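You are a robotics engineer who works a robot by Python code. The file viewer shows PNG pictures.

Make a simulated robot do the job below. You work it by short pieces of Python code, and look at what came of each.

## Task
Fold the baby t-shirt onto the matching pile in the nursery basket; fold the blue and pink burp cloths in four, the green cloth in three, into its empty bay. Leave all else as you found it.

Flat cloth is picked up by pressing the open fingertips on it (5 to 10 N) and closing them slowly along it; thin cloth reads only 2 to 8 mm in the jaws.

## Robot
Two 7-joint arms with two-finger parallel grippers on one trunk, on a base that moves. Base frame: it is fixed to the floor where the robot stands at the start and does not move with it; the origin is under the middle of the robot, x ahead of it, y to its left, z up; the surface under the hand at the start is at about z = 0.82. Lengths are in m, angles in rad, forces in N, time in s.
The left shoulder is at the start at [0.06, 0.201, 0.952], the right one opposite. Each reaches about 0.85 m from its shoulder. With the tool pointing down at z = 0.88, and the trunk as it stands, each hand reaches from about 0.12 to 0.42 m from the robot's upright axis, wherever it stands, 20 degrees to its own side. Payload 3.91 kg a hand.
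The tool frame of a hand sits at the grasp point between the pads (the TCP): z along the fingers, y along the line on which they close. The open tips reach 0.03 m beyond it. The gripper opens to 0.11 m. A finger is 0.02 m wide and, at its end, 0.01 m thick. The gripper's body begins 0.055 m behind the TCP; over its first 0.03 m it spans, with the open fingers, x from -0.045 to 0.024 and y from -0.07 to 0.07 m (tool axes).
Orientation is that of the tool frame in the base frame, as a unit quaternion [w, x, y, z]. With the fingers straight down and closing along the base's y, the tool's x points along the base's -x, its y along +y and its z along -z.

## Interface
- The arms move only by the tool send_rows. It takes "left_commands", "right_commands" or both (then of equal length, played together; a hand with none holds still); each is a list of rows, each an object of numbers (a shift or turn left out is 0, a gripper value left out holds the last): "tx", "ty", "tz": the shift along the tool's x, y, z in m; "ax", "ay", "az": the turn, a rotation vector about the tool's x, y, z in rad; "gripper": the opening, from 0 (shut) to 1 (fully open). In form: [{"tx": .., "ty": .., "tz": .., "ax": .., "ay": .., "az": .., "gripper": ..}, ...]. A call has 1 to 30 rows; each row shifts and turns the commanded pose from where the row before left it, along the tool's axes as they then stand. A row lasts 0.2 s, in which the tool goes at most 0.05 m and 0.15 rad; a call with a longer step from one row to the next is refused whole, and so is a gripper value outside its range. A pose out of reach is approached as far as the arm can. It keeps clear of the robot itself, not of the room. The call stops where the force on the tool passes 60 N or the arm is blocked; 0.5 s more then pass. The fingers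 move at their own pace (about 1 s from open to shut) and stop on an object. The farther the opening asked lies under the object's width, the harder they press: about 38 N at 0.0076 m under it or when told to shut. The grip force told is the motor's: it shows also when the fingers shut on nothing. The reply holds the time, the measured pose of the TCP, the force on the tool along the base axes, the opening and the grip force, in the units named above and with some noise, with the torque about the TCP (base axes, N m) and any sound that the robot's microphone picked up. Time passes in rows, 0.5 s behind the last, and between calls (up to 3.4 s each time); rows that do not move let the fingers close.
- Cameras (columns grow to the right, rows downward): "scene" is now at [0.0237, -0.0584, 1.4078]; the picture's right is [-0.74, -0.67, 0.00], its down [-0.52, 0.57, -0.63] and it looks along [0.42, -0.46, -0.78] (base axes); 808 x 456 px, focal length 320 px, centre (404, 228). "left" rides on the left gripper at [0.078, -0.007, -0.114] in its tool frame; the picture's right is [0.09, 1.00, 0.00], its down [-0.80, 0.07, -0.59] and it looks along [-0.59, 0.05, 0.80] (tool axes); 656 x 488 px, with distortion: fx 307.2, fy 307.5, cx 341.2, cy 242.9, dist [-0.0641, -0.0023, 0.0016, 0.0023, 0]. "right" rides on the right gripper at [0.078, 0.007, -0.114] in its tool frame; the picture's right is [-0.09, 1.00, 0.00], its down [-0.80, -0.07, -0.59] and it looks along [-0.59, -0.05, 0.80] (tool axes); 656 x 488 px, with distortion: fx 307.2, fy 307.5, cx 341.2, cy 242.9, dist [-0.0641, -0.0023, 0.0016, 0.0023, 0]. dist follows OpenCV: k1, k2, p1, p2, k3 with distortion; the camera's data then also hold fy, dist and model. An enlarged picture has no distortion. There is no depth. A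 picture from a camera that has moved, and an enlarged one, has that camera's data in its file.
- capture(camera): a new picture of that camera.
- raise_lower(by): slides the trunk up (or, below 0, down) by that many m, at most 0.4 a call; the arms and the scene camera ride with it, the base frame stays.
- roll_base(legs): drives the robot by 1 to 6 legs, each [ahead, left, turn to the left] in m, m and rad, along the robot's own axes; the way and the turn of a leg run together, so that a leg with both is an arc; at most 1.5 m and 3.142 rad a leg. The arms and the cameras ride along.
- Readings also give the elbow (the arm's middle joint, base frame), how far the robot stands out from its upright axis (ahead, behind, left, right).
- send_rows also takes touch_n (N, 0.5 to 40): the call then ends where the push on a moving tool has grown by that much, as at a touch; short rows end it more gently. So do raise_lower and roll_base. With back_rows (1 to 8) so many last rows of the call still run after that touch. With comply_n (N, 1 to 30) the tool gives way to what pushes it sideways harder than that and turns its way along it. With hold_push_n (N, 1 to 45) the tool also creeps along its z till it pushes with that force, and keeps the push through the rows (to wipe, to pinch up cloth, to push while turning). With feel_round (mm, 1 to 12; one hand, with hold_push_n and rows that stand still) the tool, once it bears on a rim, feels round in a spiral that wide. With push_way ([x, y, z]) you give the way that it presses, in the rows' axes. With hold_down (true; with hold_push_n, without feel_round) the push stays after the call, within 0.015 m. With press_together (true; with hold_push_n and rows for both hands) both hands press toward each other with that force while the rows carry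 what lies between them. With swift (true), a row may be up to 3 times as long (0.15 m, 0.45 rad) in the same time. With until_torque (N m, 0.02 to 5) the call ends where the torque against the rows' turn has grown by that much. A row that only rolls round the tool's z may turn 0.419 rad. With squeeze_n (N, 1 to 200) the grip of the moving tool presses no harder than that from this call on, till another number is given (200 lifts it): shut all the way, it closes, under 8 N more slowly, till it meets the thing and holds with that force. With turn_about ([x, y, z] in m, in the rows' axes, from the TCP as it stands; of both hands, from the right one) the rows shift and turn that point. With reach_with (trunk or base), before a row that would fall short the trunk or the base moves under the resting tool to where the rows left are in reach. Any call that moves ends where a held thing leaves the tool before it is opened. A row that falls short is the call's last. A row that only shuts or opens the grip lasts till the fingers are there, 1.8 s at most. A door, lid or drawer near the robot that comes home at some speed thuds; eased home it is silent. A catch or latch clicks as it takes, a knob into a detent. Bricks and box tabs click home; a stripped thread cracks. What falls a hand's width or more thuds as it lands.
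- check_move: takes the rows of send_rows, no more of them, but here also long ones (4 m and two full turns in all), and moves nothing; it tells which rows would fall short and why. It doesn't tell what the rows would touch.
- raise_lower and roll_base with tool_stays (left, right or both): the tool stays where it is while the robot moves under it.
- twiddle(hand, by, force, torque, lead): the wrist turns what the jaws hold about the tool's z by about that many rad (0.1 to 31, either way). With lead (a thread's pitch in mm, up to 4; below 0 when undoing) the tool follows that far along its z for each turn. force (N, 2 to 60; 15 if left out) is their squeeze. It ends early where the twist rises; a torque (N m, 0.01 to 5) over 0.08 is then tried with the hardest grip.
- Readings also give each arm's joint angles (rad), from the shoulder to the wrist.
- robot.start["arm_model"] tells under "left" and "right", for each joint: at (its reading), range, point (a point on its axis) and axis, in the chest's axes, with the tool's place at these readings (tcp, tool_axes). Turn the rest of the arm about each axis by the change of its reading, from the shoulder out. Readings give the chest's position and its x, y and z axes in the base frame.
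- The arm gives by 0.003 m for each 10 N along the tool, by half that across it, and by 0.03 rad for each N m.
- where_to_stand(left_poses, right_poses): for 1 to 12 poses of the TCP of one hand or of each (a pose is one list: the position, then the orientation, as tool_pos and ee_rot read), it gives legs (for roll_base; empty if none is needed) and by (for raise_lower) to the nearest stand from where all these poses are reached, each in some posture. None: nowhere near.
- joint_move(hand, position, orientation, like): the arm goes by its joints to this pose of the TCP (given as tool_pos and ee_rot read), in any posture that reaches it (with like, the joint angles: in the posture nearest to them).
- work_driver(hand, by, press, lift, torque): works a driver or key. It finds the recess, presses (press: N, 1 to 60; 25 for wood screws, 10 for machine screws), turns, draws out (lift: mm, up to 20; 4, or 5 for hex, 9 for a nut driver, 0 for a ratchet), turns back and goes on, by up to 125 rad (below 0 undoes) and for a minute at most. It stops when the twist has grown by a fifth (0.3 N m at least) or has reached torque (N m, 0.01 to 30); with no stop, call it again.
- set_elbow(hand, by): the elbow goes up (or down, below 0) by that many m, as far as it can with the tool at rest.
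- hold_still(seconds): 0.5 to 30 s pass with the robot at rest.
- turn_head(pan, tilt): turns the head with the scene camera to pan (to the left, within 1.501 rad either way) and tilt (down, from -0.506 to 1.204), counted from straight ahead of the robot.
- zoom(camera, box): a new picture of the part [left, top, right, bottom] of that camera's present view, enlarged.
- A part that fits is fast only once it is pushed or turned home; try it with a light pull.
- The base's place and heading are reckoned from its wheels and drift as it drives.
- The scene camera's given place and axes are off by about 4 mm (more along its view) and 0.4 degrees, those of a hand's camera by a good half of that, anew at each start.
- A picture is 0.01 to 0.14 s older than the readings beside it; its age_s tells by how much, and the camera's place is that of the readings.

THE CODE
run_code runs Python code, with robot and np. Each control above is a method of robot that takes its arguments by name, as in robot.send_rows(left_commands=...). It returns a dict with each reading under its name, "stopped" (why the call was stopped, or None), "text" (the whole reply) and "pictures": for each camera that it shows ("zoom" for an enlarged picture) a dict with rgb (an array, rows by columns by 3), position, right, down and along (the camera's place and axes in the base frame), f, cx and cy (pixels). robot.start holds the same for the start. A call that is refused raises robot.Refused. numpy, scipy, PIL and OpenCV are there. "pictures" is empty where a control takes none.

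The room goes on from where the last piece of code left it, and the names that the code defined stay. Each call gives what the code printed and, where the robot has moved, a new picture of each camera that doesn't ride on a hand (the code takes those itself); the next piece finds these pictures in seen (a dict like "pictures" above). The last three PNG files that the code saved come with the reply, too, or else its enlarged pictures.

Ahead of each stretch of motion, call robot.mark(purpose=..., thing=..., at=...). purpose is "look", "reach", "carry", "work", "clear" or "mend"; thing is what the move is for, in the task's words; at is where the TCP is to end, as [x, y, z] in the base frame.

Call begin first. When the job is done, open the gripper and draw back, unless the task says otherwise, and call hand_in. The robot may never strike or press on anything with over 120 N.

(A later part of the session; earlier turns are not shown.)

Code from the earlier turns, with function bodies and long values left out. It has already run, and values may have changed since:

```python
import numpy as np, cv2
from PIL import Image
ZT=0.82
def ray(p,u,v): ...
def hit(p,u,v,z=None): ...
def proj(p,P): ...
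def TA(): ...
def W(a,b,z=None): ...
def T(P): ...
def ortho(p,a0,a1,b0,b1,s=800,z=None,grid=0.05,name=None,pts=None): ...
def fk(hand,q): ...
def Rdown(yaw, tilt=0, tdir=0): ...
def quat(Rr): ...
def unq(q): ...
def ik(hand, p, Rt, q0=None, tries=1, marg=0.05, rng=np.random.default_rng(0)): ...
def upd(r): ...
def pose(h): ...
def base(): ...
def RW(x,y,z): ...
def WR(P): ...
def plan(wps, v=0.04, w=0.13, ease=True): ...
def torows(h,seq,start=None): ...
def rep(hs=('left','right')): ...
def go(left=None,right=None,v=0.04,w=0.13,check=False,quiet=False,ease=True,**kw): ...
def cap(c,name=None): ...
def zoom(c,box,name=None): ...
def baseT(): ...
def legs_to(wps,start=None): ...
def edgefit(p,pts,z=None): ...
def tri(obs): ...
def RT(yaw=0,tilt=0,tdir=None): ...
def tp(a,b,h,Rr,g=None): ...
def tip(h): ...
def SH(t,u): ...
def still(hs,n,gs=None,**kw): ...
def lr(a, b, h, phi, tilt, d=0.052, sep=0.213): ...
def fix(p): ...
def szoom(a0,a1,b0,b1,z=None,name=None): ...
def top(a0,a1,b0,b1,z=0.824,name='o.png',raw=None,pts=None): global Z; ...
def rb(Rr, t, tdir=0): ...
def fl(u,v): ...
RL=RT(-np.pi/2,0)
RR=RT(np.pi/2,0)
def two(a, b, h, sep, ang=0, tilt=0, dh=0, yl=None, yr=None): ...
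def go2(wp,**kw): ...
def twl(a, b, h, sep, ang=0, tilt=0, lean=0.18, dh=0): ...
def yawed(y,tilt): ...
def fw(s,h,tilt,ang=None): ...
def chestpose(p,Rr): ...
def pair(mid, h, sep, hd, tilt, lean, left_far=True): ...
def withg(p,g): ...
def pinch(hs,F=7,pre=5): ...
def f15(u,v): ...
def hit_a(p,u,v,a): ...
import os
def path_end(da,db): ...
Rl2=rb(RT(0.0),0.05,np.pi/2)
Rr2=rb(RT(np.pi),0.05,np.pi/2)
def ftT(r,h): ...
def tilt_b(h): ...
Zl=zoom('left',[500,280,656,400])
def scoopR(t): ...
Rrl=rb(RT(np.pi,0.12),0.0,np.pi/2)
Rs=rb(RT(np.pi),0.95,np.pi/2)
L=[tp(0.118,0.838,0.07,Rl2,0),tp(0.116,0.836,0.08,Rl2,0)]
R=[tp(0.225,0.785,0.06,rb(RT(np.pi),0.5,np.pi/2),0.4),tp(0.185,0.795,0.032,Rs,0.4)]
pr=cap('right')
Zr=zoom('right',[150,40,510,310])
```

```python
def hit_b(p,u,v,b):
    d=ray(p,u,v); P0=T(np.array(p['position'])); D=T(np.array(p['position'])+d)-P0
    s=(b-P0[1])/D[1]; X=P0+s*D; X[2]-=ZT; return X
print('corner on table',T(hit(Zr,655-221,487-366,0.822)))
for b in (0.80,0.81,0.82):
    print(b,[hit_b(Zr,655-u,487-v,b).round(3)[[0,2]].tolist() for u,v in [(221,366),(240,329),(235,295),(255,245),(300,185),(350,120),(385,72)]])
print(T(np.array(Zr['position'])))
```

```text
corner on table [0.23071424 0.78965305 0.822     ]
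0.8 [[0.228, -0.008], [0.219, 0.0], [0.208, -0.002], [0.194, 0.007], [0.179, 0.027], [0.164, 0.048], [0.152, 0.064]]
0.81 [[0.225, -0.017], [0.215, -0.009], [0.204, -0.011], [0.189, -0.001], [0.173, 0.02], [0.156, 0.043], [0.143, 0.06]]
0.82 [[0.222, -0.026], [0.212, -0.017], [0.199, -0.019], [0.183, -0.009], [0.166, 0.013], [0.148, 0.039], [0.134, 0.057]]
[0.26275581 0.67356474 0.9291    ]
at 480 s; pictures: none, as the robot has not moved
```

```python
R=[tp(0.177,0.803,0.0345,Rs,0.5),tp(0.177,0.842,0.034,Rs,0.5)]
robot.mark(purpose='reach',thing='pink burp cloth',at=list(R[-1][0]))
r=go(right=R,check=True,v=0.012)
if 'every row' in r['text']: go(right=R,v=0.012)
Zr=zoom('right',[150,40,510,310]); Image.fromarray(Zr['rgb'][::-1,::-1]).save('h.png')
Zl=zoom('left',[150,40,510,310]); Image.fromarray(Zl['rgb'][::-1,::-1]).save('l.png')
```

```text
check 6 every row is in reach
right T [0.1762 0.8177 0.872 ] F [-0.2 -0.6 -0.2] w 0.0549 gf 0.0 elb [ 0.21 -0.51  1.03] q [ 1.1   1.35  1.28  1.74 -0.79  0.99 -2.84]
 err right [ 0.4 -0.7  0.5] 0.002 rows 6
["right joints allow a turn about the tool's z of: [6.283, -0.349]"]
at 482 s; pictures: scene, h.png, l.png
```

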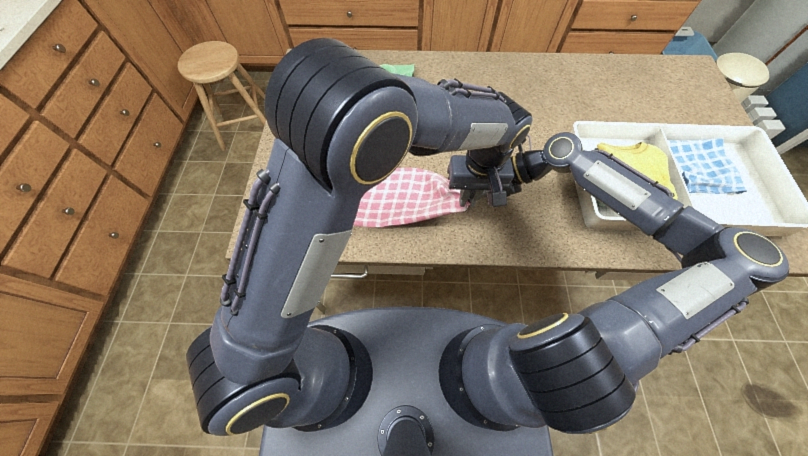

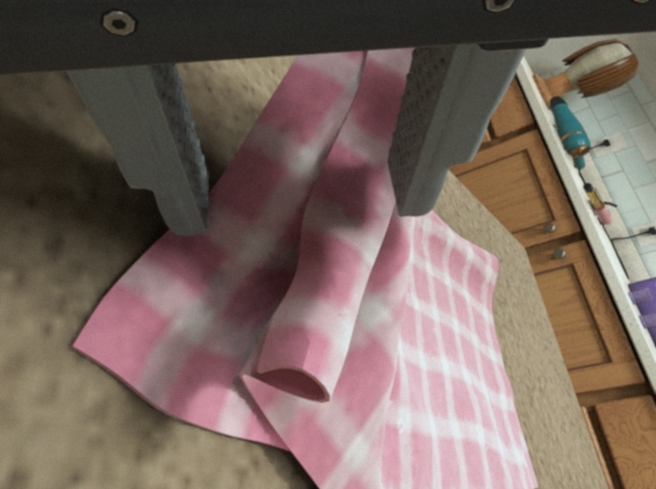

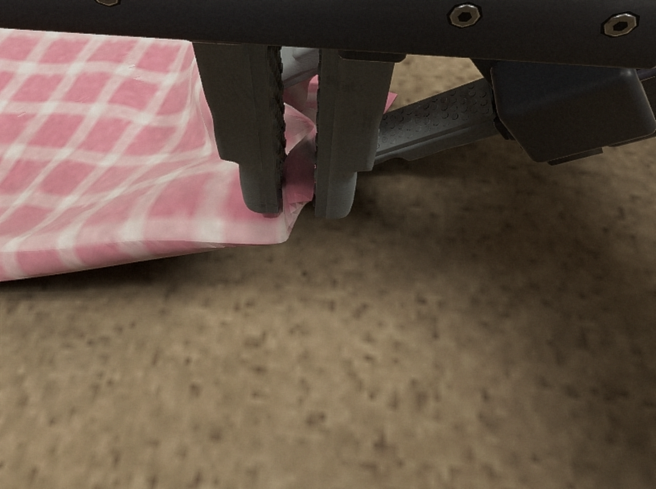

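```python
X,e=tri([(Zr,655-75,487-347),(Zl,655-395,487-96)]); print('corner',T(X)-[0,0,ZT],e)
print('corner on table',T(hit(Zr,655-75,487-347,0.822)))
p,Rr_=pose('right')
for nm,off in [('lowtip far',[0.01,0.0275,0.03]),('lowtip near',[-0.01,0.0275,0.03]),('uptip far',[0.01,-0.0275,0.03])]:
    P=p+Rr_.apply(off); print(nm,(T(P)-[0,0,ZT]).round(3),(np.array([655,487])-proj(Zr,P[None])[0]).round(0))
for b in (0.80,0.81,0.82,0.83):
    print(b,[hit_b(Zr,655-u,487-v,b).round(3)[[0,2]].tolist() for u,v in [(75,347),(120,280),(168,232),(210,190),(250,125),(295,55)]])
Zr2=zoom('right',[330,100,470,220]); Image.fromarray(Zr2['rgb'][::-1,::-1]).save('h.png')
Zl2=zoom('left',[230,190,370,295]); Image.fromarray(Zl2['rgb'][::-1,::-1]).save('l.png')
Zs=szoom(0.1,0.33,0.74,0.95,0.84,'z.png')
```

```text
corner [ 0.22067699  0.79881386 -0.00420204] [0.0014 0.0014]
corner on table [0.22188836 0.79337501 0.822     ]
lowtip far [0.186 0.826 0.012] [215. 227.]
lowtip near [0.166 0.826 0.012] [216. 169.]
uptip far [0.186 0.858 0.057] [398. 213.]
0.8 [[0.219, -0.008], [0.206, 0.006], [0.199, 0.022], [0.193, 0.035], [0.18, 0.048], [0.166, 0.063]]
0.81 [[0.215, -0.023], [0.2, -0.007], [0.192, 0.01], [0.185, 0.026], [0.171, 0.04], [0.155, 0.056]]
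0.82 [[0.21, -0.038], [0.194, -0.021], [0.185, -0.001], [0.178, 0.016], [0.162, 0.032], [0.144, 0.05]]
0.83 [[0.206, -0.054], [0.189, -0.034], [0.178, -0.012], [0.17, 0.006], [0.152, 0.024], [0.133, 0.044]]
at 482 s; pictures: h.png, l.png, z.png
```

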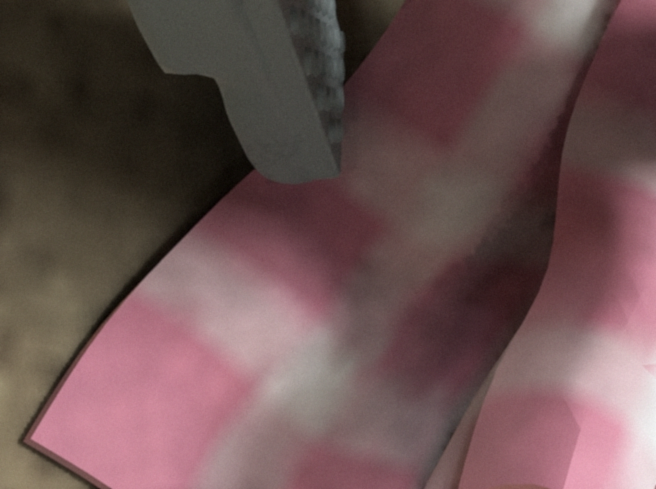

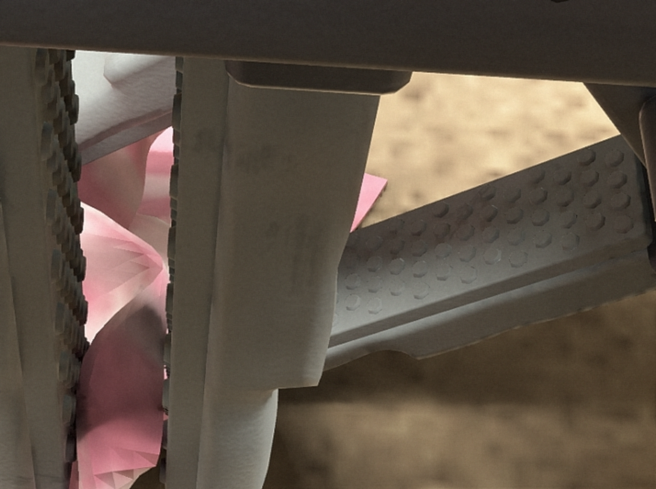

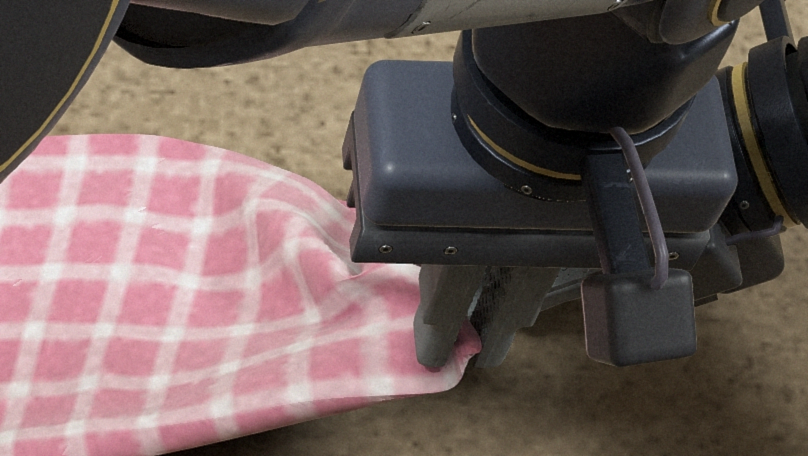

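```python
S=fix(cap('scene'))
print([T(hit(S,u,v,0.0)).round(2) for u,v in [(30,400),(100,300),(170,170),(195,110)]], T(hit(S,208,58,0.62)).round(2))
robot.mark(purpose='mend',thing='pink burp cloth',at=list(tp(0.25,0.80,0.09,RR)[0]))
L=[tp(0.116,0.836,0.08,Rl2,0),tp(0.118,0.832,0.04,Rl2,0),tp(0.121,0.830,0.012,Rl2,0)]
R=[tp(0.180,0.785,0.04,Rs,0.5),tp(0.24,0.78,0.08,rb(RT(2.5),0.45,np.pi/2),0.3),tp(0.27,0.80,0.09,RT(1.9),0.3)]
go2(list(zip(L,R)),v=0.03)
still(['left'],2,gs=[0.15,0.25])
L=[tp(0.121,0.80,0.014,Rl2,0.25),tp(0.125,0.80,0.07,Rl2,0.3),tp(0.20,1.0,0.10,RT(-0.9),0.3),tp(0.265,1.12,0.07,RL,0.3)]
R=[tp(0.27,0.80,0.09,RT(1.9),0.3)]*2+[tp(0.265,0.805,0.08,RT(1.7),0.3),tp(0.26,0.81,0.07,RR,0.3)]
go2(list(zip(L,R)),v=0.04)
top(0.03,0.35,0.74,1.22,0.825,'t.png')
pl=cap('left'); pr=cap('right')
Image.fromarray(np.hstack([pl['rgb'][::-1,::-1],pr['rgb'][::-1,::-1]])).save('h.png')
```

```text
[array([-0.29,  2.53,  0.  ]), array([0.13, 2.41, 0.  ]), array([ 0.88,  2.33, -0.  ]), array([1.36, 2.32, 0.  ])] [1.   1.8  0.62]
check 15 every row is in reach
left T [0.1208 0.8288 0.8614] F [-0.1  0.7  0.6] w 0.0094 gf 29.1 elb [0.25 0.02 1.28] q [-0.91  1.13 -0.21  1.44 -0.11  0.87  0.88]
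right T [0.2706 0.7997 0.9397] F [0.1 0.1 0.1] w 0.0328 gf 0.0 elb [ 0.31 -0.36  1.22] q [ 0.34  0.92  0.8   1.38 -0.99  1.33 -1.25]
 err left [-0.1 -0.3 -0.6] 0.007 rows 15
 err right [-0.1  0.7 -0.3] 0.009 rows 15
["left joints allow a turn about the tool's z of: [4.538, -2.793]", "right joints allow a turn about the tool's z of: [5.061, -1.745]"]
check 16 every row is in reach
left T [0.2649 1.1196 0.9197] F [0.  0.8 0.6] w 0.0334 gf 0.0 elb [0.3  0.26 1.29] q [-0.09  0.8   0.09  1.43 -0.48  1.02 -1.14]
right T [0.2604 0.8094 0.9195] F [0.  0.2 0.3] w 0.0328 gf 0.0 elb [ 0.31 -0.35  1.22] q [ 0.32  0.92  0.74  1.45 -0.98  1.25 -0.88]
 err left [ 0.4  0.2 -0.3] 0.006 rows 16
 err right [ 0.2  0.7 -0.5] 0.01 rows 16
["left joints allow a turn about the tool's z of: [2.094, -5.061]", "right joints allow a turn about the tool's z of: [5.061, -2.269]"]
at 491 s; pictures: scene, t.png, h.png
```

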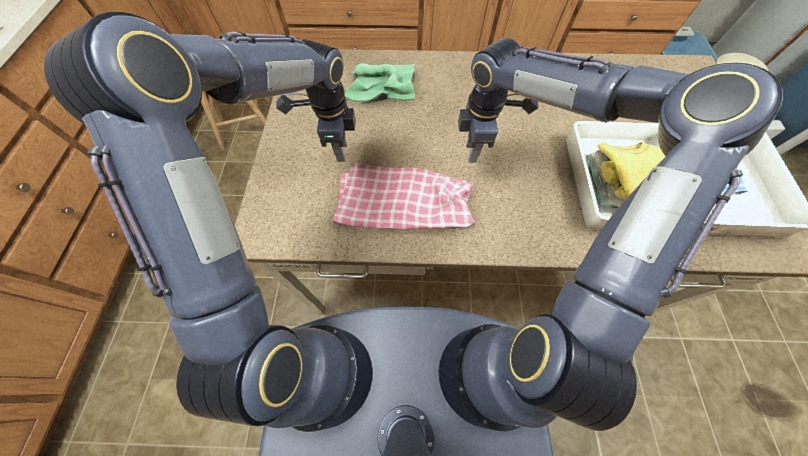

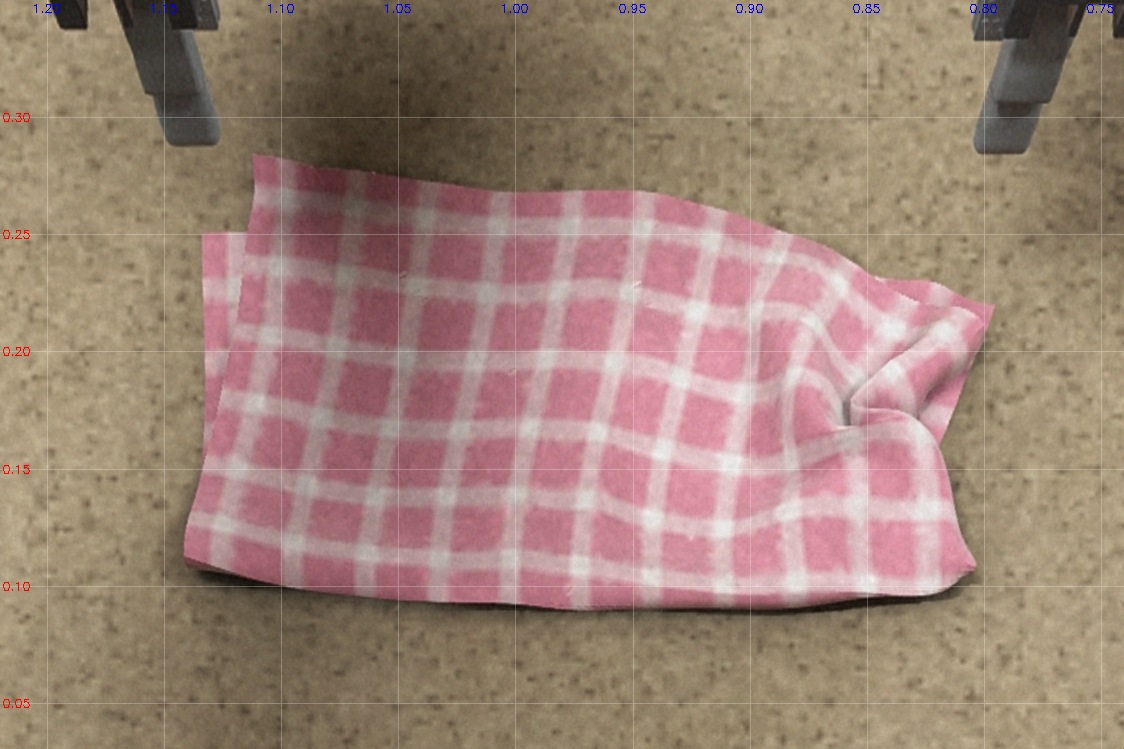

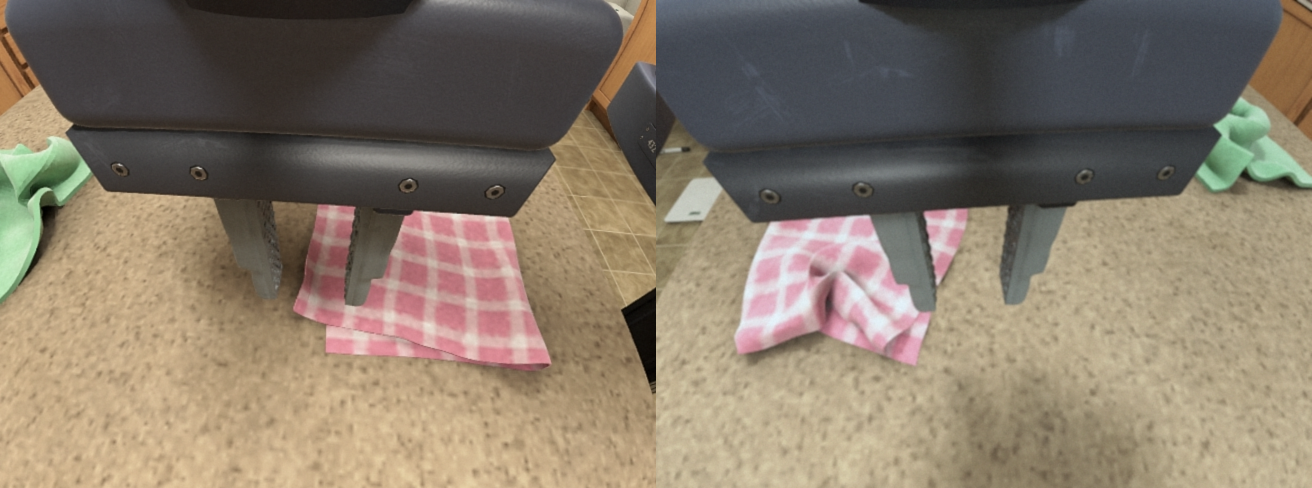

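```python
ortho(pl,0.19,0.31,1.06,1.18,s=4500,z=0.822,grid=0.02,name='l.png'); ortho(pr,0.15,0.27,0.76,0.88,s=4500,z=0.822,grid=0.02,name='r.png')
Image.fromarray(np.hstack([np.array(Image.open('l.png'))[:539,:539],np.array(Image.open('r.png'))[:539,:539]])).save('lr.png'); os.remove('l.png'); os.remove('r.png')
Zr=zoom('right',[370,100,520,240]); Image.fromarray(Zr['rgb'][::-1,::-1]).save('h.png')
szoom(0.14,0.26,0.78,0.90,0.83,'z.png')
```

```text
at 491 s; pictures: lr.png, h.png, z.png
```

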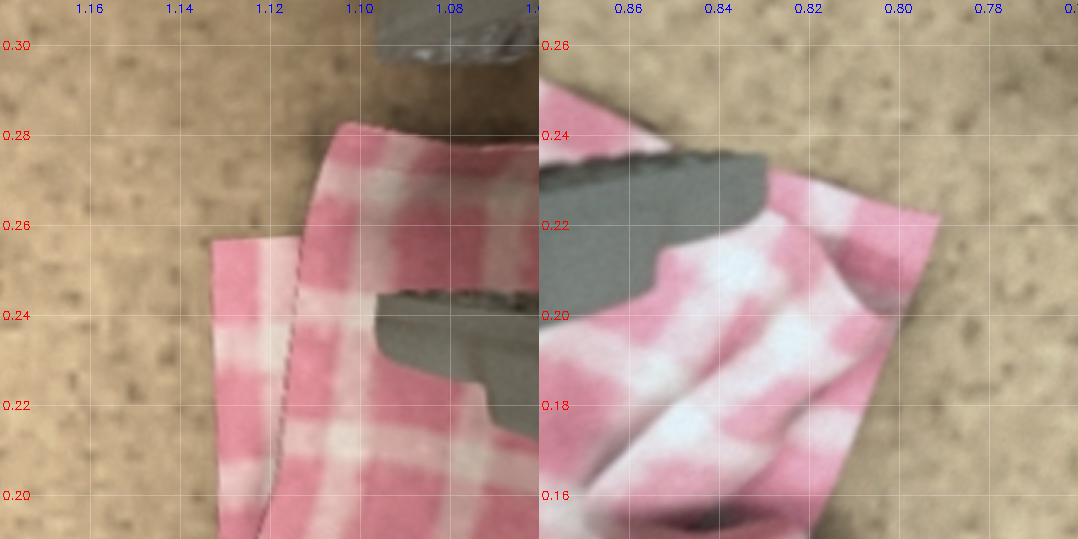

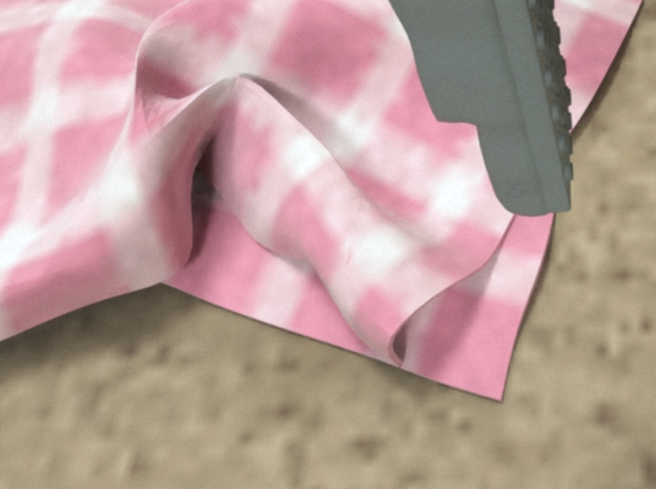

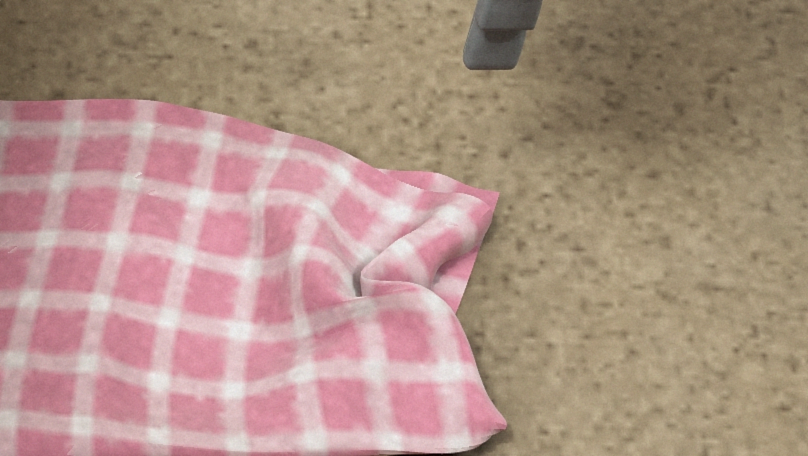

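```python
RrC=RT(1.31)
L=[tp(0.2445,1.129,0.035,RL,0.3),tp(0.2445,1.129,0.012,RL,0.3),tp(0.2445,1.129,0.006,RL,0.3)]
R=[tp(0.236,0.800,0.03,RrC,0.3),tp(0.233,0.801,0.0065,RrC,0.3),tp(0.213,0.806,0.0055,RrC,0.3)]
robot.mark(purpose='mend',thing='pink burp cloth',at=list(L[-1][0]))
go2(list(zip(L,R)),v=0.018)
Zl=zoom('left',[240,110,450,270]); Zr=zoom('right',[240,110,450,270])
Image.fromarray(np.hstack([Zl['rgb'][::-1,::-1],Zr['rgb'][::-1,::-1]])).save('h.png')
print(tip('left'),tip('right'))
```

```text
check 7 every row is in reach
left T [0.2446 1.1297 0.856 ] F [-0.1  0.9  0.6] w 0.0334 gf 0.0 elb [0.32 0.26 1.27] q [-0.06  0.86  0.05  1.54 -0.53  0.84 -1.1 ]
right T [0.2124 0.8062 0.8558] F [0.1 0.2 0.3] w 0.0328 gf 0.1 elb [ 0.31 -0.36  1.22] q [ 0.36  0.91  0.64  1.68 -1.05  1.03 -0.49]
 err left [-0.6 -0.4  0. ] 0.004 rows 7
 err right [ 0.2 -0.6  0.3] 0.004 rows 7
["left joints allow a turn about the tool's z of: [2.269, -5.236]", "right joints allow a turn about the tool's z of: [5.061, -2.618]"]
[0.2445975  1.12984466 0.00600024] [0.21250571 0.80612084 0.00580024]
at 493 s; pictures: scene, h.png
```

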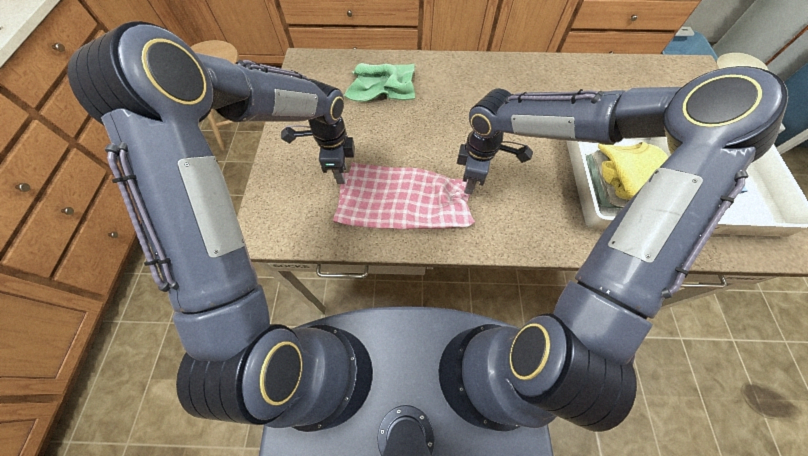

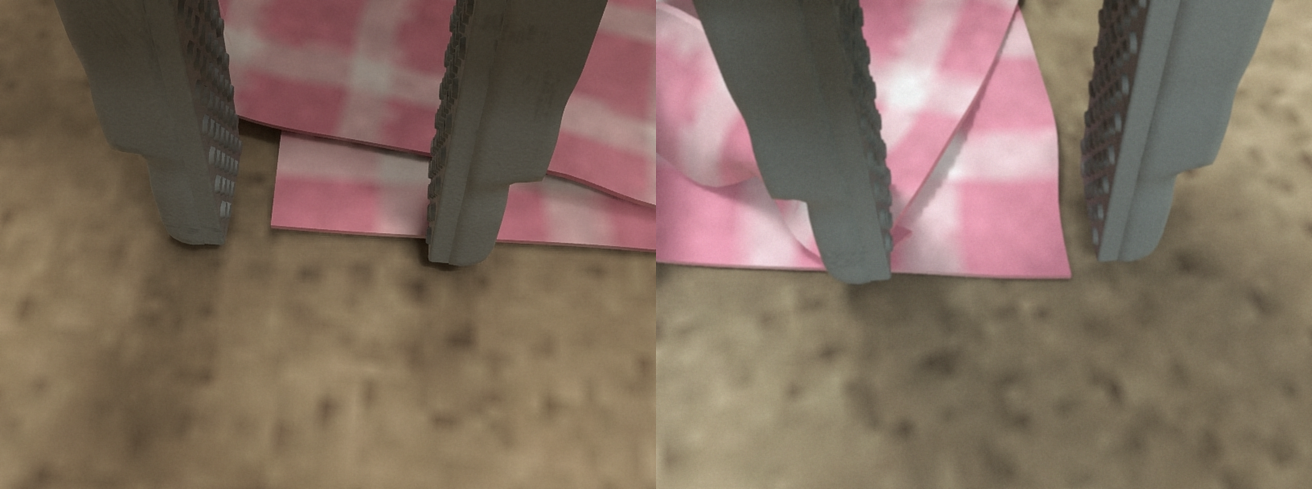

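```python
L=[tp(0.25,1.129,0.035,RL,0.3),tp(0.270,1.098,0.04,RT(-np.pi/2-0.15),0.3)]
R=[tp(0.208,0.806,0.02,RrC,0.3),tp(0.20,0.812,0.04,RT(1.1),0.3)]
robot.mark(purpose='mend',thing='pink burp cloth',at=list(L[-1][0]))
go2(list(zip(L,R)),v=0.025)
pl=cap('left'); pr=cap('right')
ortho(pl,0.21,0.33,1.04,1.16,s=4500,z=0.824,grid=0.02,name='l.png'); ortho(pr,0.14,0.26,0.76,0.88,s=4500,z=0.824,grid=0.02,name='r.png')
Image.fromarray(np.hstack([np.array(Image.open('l.png'))[:539,:539],np.array(Image.open('r.png'))[:539,:539]])).save('lr.png'); os.remove('l.png'); os.remove('r.png')
Zl=zoom('left',[200,60,480,270]); Zr=zoom('right',[200,60,480,270])
Image.fromarray(np.hstack([Zl['rgb'][::-1,::-1],Zr['rgb'][::-1,::-1]])).save('h.png')
szoom(0.14,0.26,0.78,0.90,0.83,'z.png')
```

```text
check 4 every row is in reach
left T [0.2701 1.0974 0.8898] F [-0.3  0.9  0.5] w 0.0334 gf 0.1 elb [0.32 0.25 1.27] q [-0.09  0.89  0.12  1.4  -0.52  0.99 -1.23]
right T [0.2    0.8128 0.8897] F [0.1 0.1 0.2] w 0.0328 gf 0.1 elb [ 0.29 -0.36  1.25] q [ 0.32  0.82  0.64  1.72 -0.97  1.05 -0.29]
 err left [ 0.4  0.4 -0.2] 0.004 rows 4
 err right [-0.6 -0.5 -0.3] 0.004 rows 4
["left joints allow a turn about the tool's z of: [2.094, -5.236]", "right joints allow a turn about the tool's z of: [4.887, -2.793]"]
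at 494 s; pictures: scene, lr.png, h.png, z.png
```

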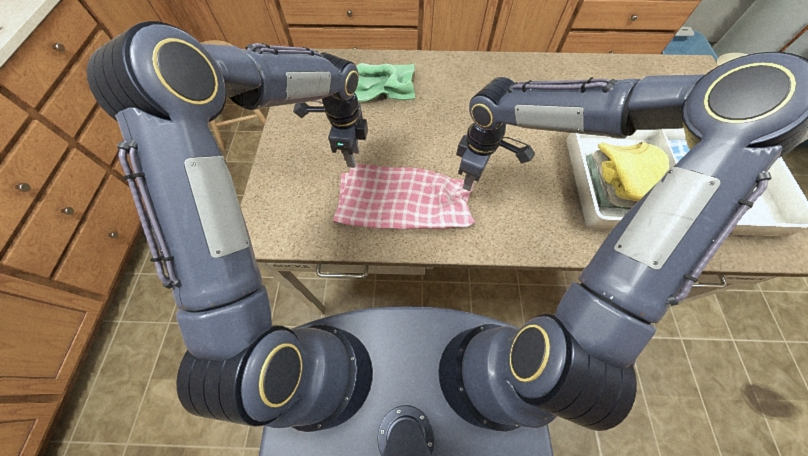

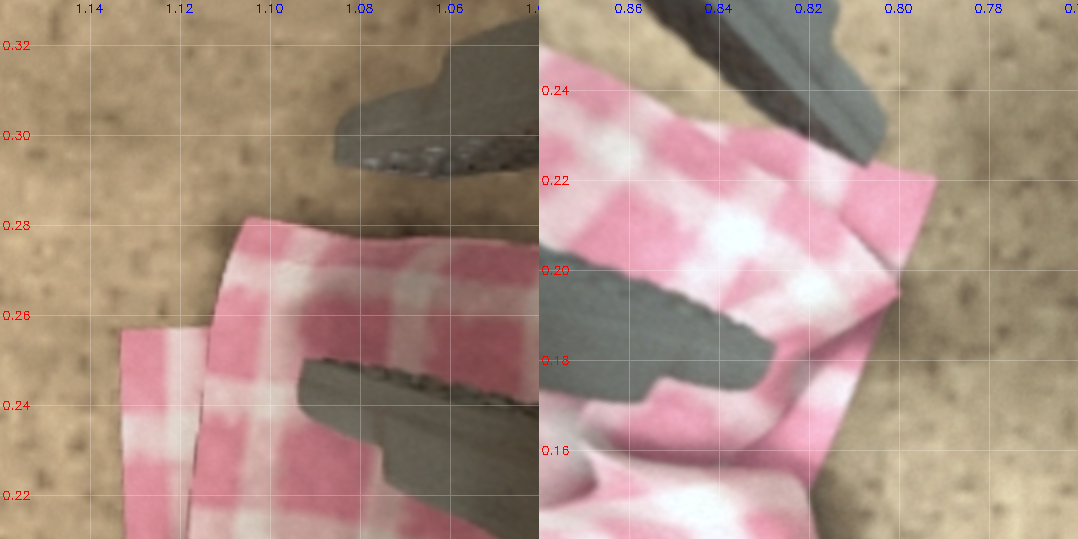

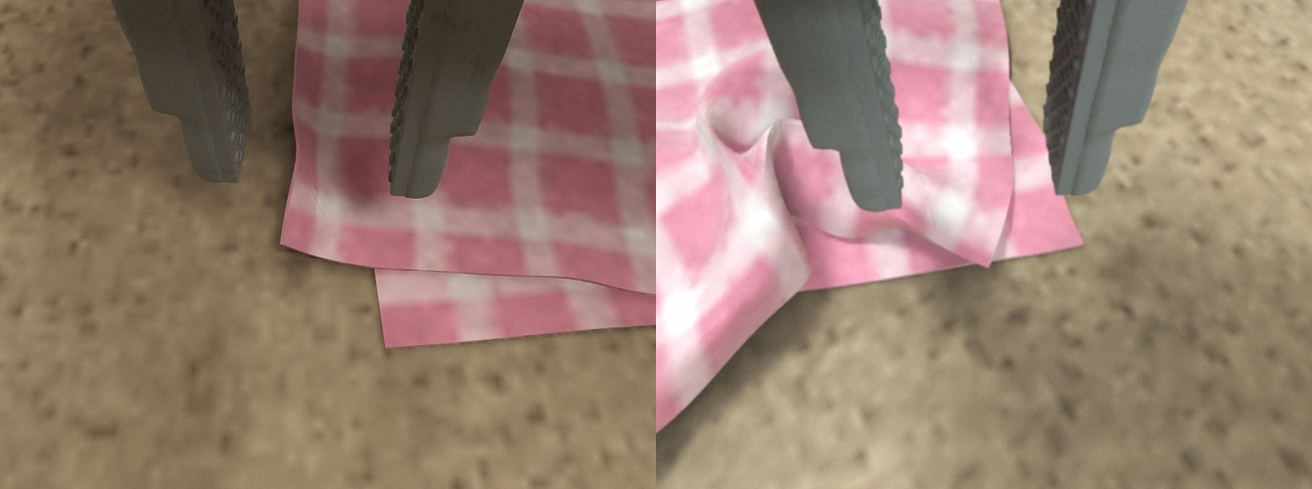

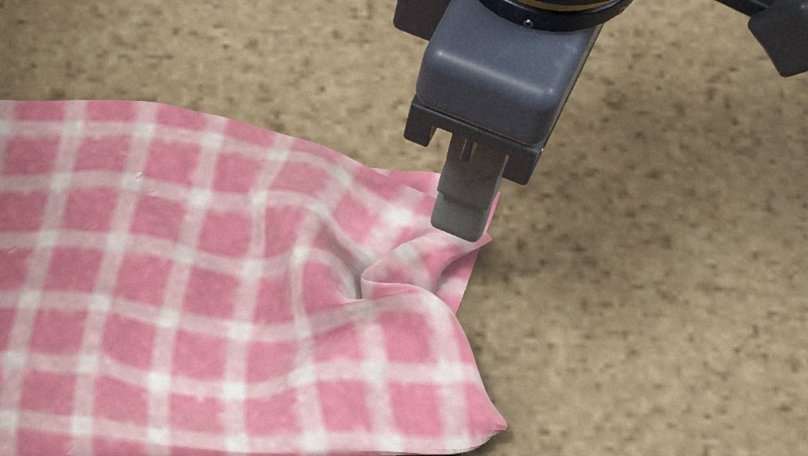

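```python
RlA=RT(-np.pi/2-0.15); RrB=RT(0.92)
L=[tp(0.2655,1.093,0.007,RlA,0.3)]; R=[tp(0.197,0.821,0.007,RrB,0.3)]
robot.mark(purpose='mend',thing='pink burp cloth',at=list(L[-1][0]))
go2(list(zip(L,R)),v=0.018,quiet=True)
pinch(['left','right'],5,4)
L=[tp(0.255,1.095,0.05,RlA,0)]; R=[tp(0.215,0.815,0.05,RT(1.25),0)]
go2(list(zip(L,R)),v=0.02)
Zl=zoom('left',[160,40,520,310]); Zr=zoom('right',[160,40,520,310])
Image.fromarray(np.hstack([Zl['rgb'][::-1,::-1],Zr['rgb'][::-1,::-1]])).save('h.png')
```

```text
check 3 every row is in reach
left tip [0.2651 1.0932 0.0026] w 0.002 gf 33.4 F [1.3, 0.1, 4.9]
right tip [0.1968 0.8217 0.0031] w 0.0023 gf 38.4 F [0.6, -1.2, 5.2]
check 4 every row is in reach
left T [0.2547 1.0949 0.8987] F [-0.3  0.9  0.3] w 0.0018 gf 33.4 elb [0.31 0.25 1.28] q [-0.11  0.84  0.11  1.47 -0.53  0.97 -1.2 ]
right T [0.2152 0.8144 0.8993] F [-0.1  0.3  0.3] w 0.0023 gf 38.0 elb [ 0.3  -0.35  1.25] q [ 0.31  0.83  0.66  1.65 -0.95  1.1  -0.46]
 err left [ 0.3 -0.1 -1.3] 0.006 rows 4
 err right [ 0.4  0.5 -0.7] 0.007 rows 4
["left joints allow a turn about the tool's z of: [2.094, -5.236]", "right joints allow a turn about the tool's z of: [4.887, -2.618]"]
at 500 s; pictures: scene, h.png
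```

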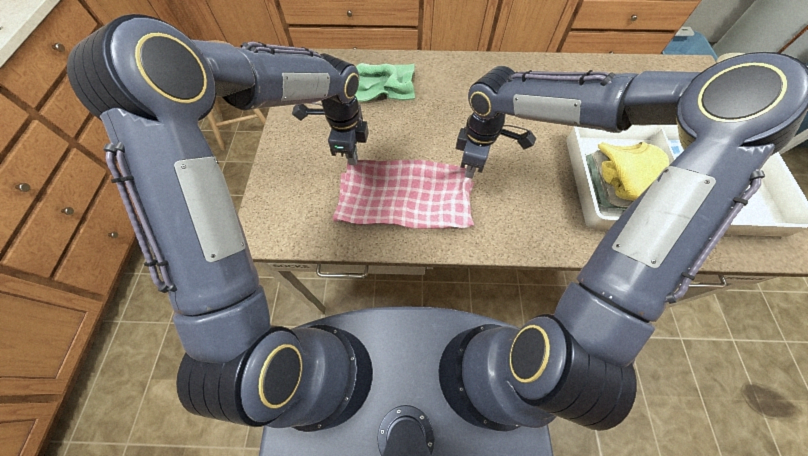

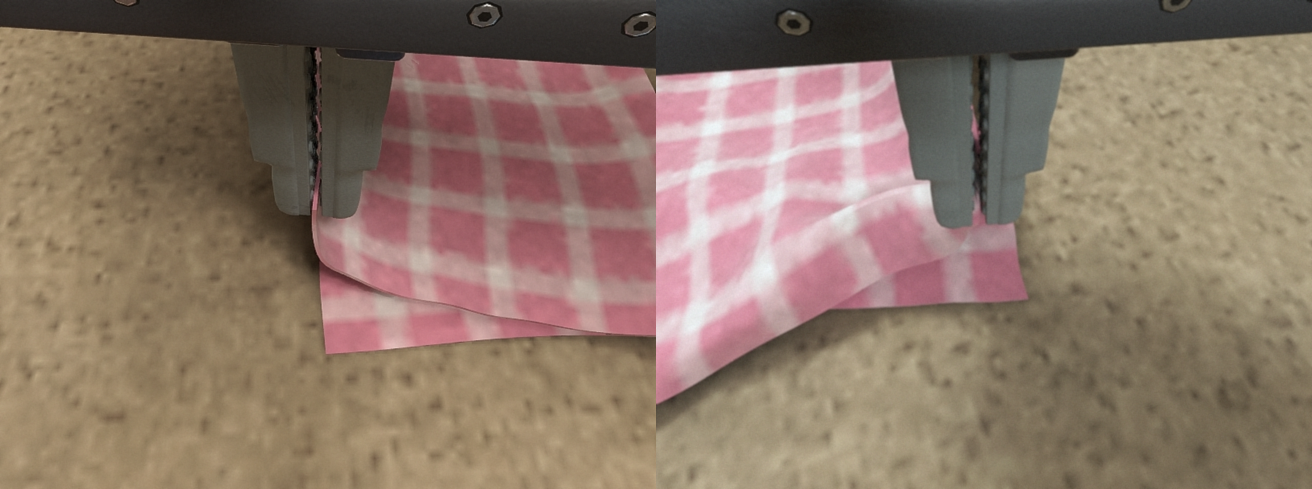

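```python
s=0.295
wp=[two(0.20,0.96,0.13,0.29,tilt=0.05),two(0.19,0.965,0.23,s,tilt=0.2),two(0.25,0.97,0.32,s,tilt=0.35),two(0.30,0.97,0.365,s,tilt=0.45)]
robot.mark(purpose='mend',thing='pink burp cloth',at=list(wp[-1][0][0]))
go2(wp,v=0.04)
S=fix(cap('scene'))
Zq=fix(zoom('scene',[200,230,400,343],'leg.png'))
Zh=fix(zoom('scene',[270,0,550,180],'z.png'))
print([ (T(hit(S,u,v,ZT))).round(3) for u,v in [(226,259),(245,192),(270,110),(289,48),(400,262)]])
```

```text
check 11 every row is in reach
left T [0.2874 1.1163 1.2121] F [0.2 1.2 1. ] w 0.0018 gf 33.5 elb [0.19 0.27 1.36] q [-0.29  0.43  0.15  1.18 -0.57  1.28 -1.14]
right T [0.2857 0.8245 1.2113] F [-0.3  0.2  0.3] w 0.0023 gf 37.9 elb [ 0.23 -0.33  1.32] q [ 0.14  0.54  0.9   1.19 -0.96  1.44 -0.96]
 err left [0.7 1.1 0.1] 0.008 rows 11
 err right [-0.9 -2.2 -0.7] 0.007 rows 11
["left joints allow a turn about the tool's z of: [1.92, -4.363]", "right joints allow a turn about the tool's z of: [4.189, -2.094]"]
[array([0.017, 1.377, 0.82 ]), array([0.197, 1.373, 0.82 ]), array([0.48 , 1.363, 0.82 ]), array([0.762, 1.353, 0.82 ]), array([0.009, 0.982, 0.82 ])]
at 504 s; pictures: scene, leg.png, z.png
```

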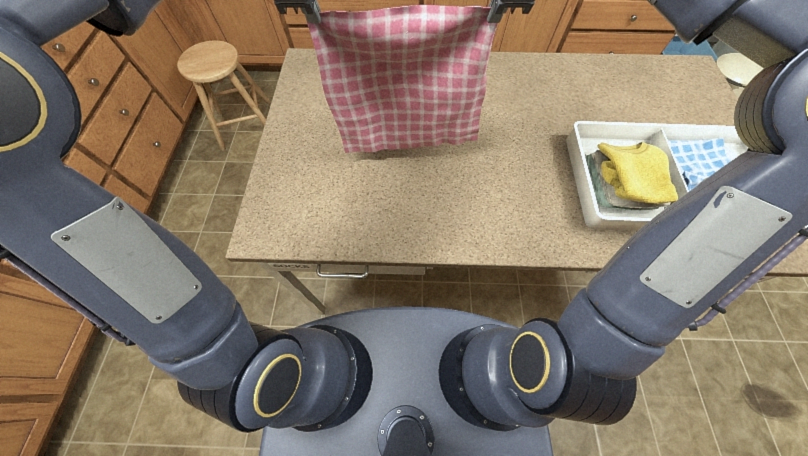

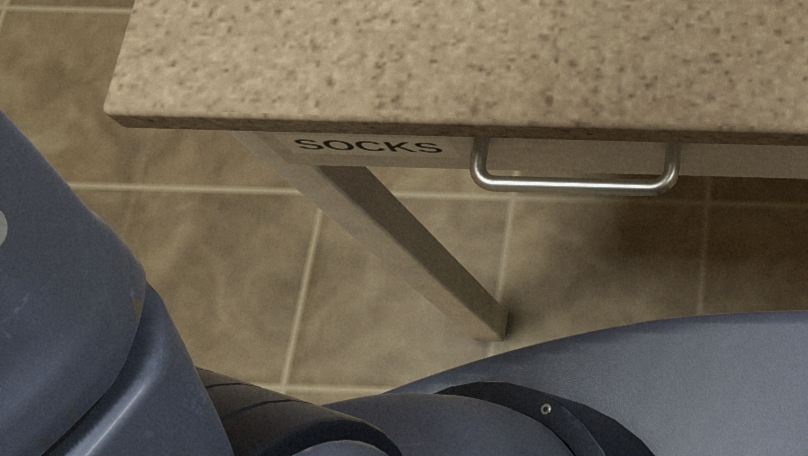

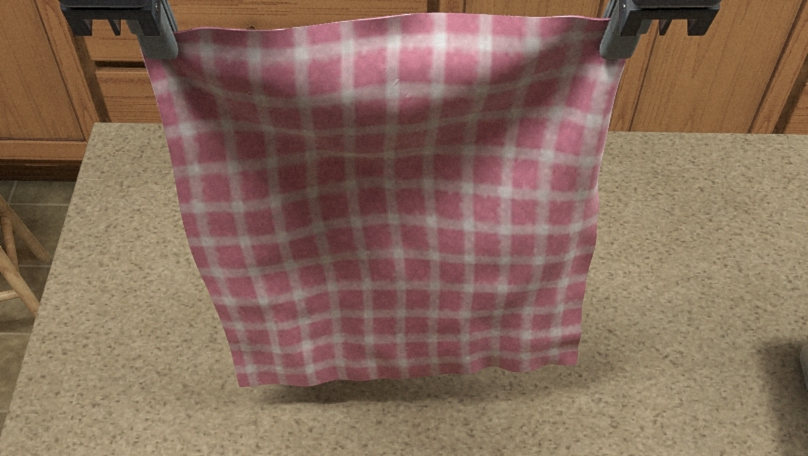

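```python
print('leg foot',[T(hit(Zq,u,v,0.0)).round(3) for u,v in [(480,339),(503,341),(508,314)]])
print(robot.start.keys()); print([l for l in robot.start['text'].split('\n') if 'stand' in l])
print(baseT(), [l for l in r['text'].split('\n') if 'stands' in l])
pl=cap('left'); pr=cap('right')
Image.fromarray(np.hstack([pl['rgb'][::-1,::-1],pr['rgb'][::-1,::-1]])).save('h.png')
```

```text
leg foot [array([0.061, 1.368, 0.   ]), array([0.059, 1.342, 0.   ]), array([0.089, 1.339, 0.   ])]
dict_keys(['stopped', 'text', 'clock', 'left_tool_pos', 'left_ee_rot', 'left_ft_force', 'left_torque', 'left_grip_width', 'left_grasp_force', 'left_joint angles', 'left_elbow', 'right_tool_pos', 'right_ee_rot', 'right_ft_force', 'right_torque', 'right_grip_width', 'right_grasp_force', 'right_joint angles', 'right_elbow', 'trunk travel left (down, up)', 'robot x, y, heading', 'stands out', 'chest position', 'chest axes', 'head pan, tilt', 'pictures', 'arm_model'])
['stands out: [0.5, 0.29, 0.3, 0.54]']
[-0.28273844  0.97385512 -0.00117298] []
at 505 s; pictures: h.png
```

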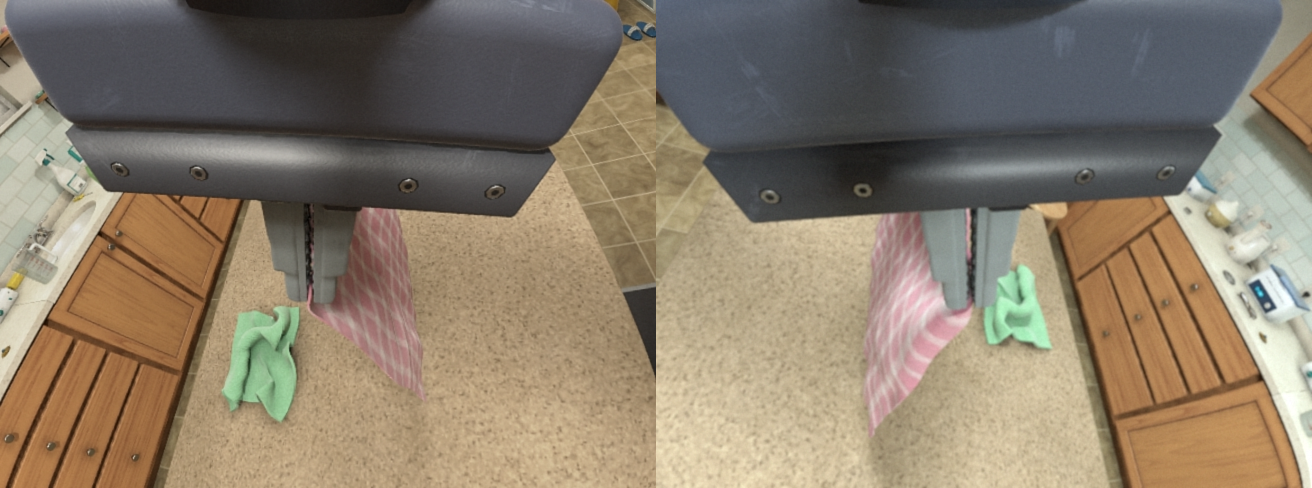

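```python
robot.mark(purpose='carry',thing='pink burp cloth',at=list(W(0.27,1.32,ZT+0.39)))
r=upd(robot.roll_base(legs=legs_to([(-0.305,1.175,0)])))
print(r['stopped'],baseT())
S=fix(cap('scene'))
top(-0.02,0.5,0.95,1.45,0.82,'t.png'); print(tip('left'),tip('right'))
```

```text
None [-0.30408102  1.17533016 -0.00617298]
[0.2791966  1.31823261 0.36434927] [0.27645365 1.02573307 0.36469992]
at 509 s; pictures: scene, t.png
```

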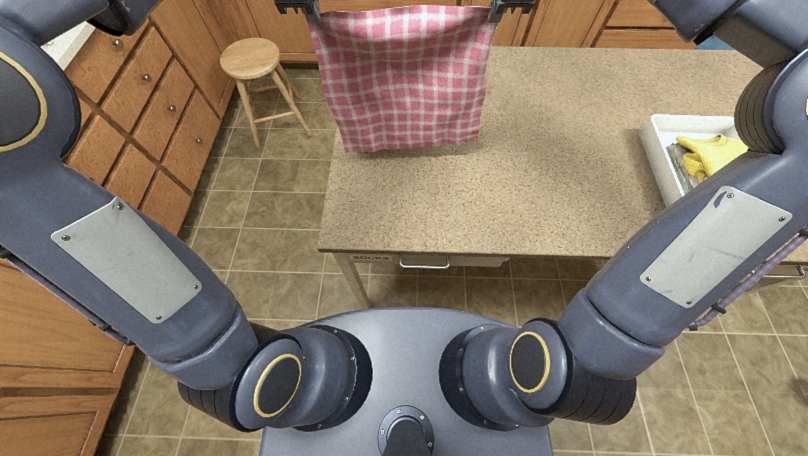

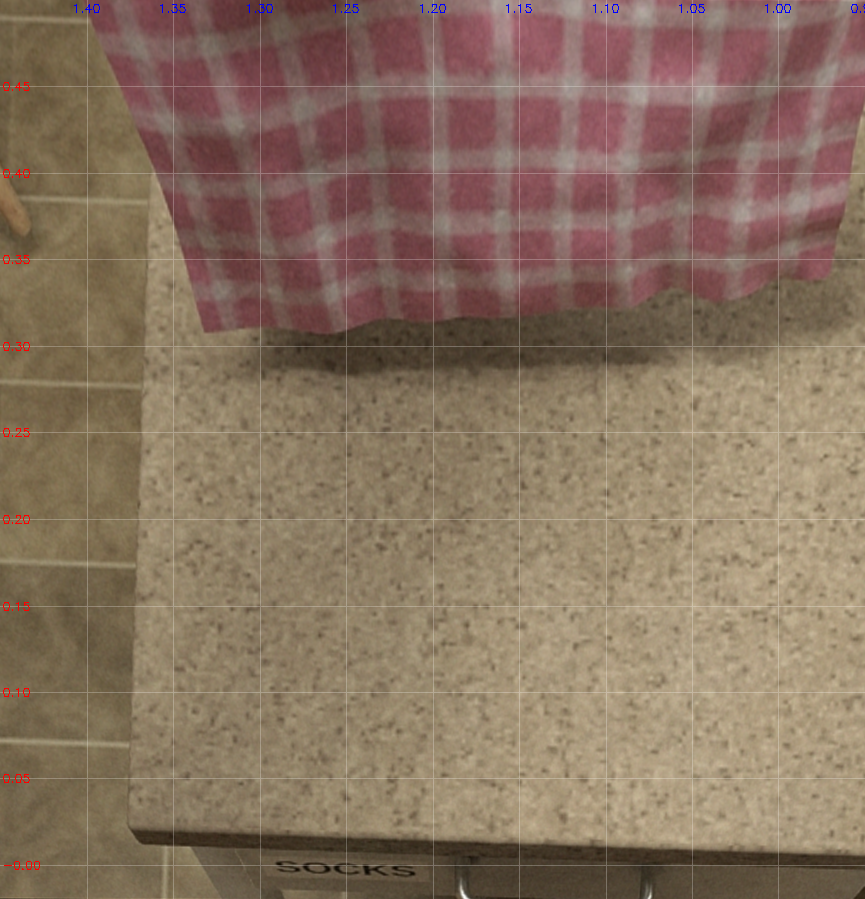

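```python
X1,e1=tri([(pl,655-424,487-400),(Zh,240,387)]); X2,e2=tri([(pr,655-217,487-437),(Zh,578,363)])
print(T(X1)-[0,0,ZT],e1,T(X2)-[0,0,ZT],e2,np.linalg.norm(X1-X2))
Zl=zoom('left',[260,120,420,240]); Zr=zoom('right',[260,120,420,240])
Image.fromarray(np.hstack([Zl['rgb'][::-1,::-1],Zr['rgb'][::-1,::-1]])).save('h.png')
a=zoom('scene',[290,0,380,51]); b=zoom('scene',[440,0,530,51])
Image.fromarray(np.hstack([a['rgb'],b['rgb']])).save('z.png')
```

```text
[0.29415767 1.119725   0.03530351] [0.003 0.003] [0.3154802  0.78204672 0.0438921 ] [0.0015 0.0015] 0.33845979716970676
at 509 s; pictures: h.png, z.png
```

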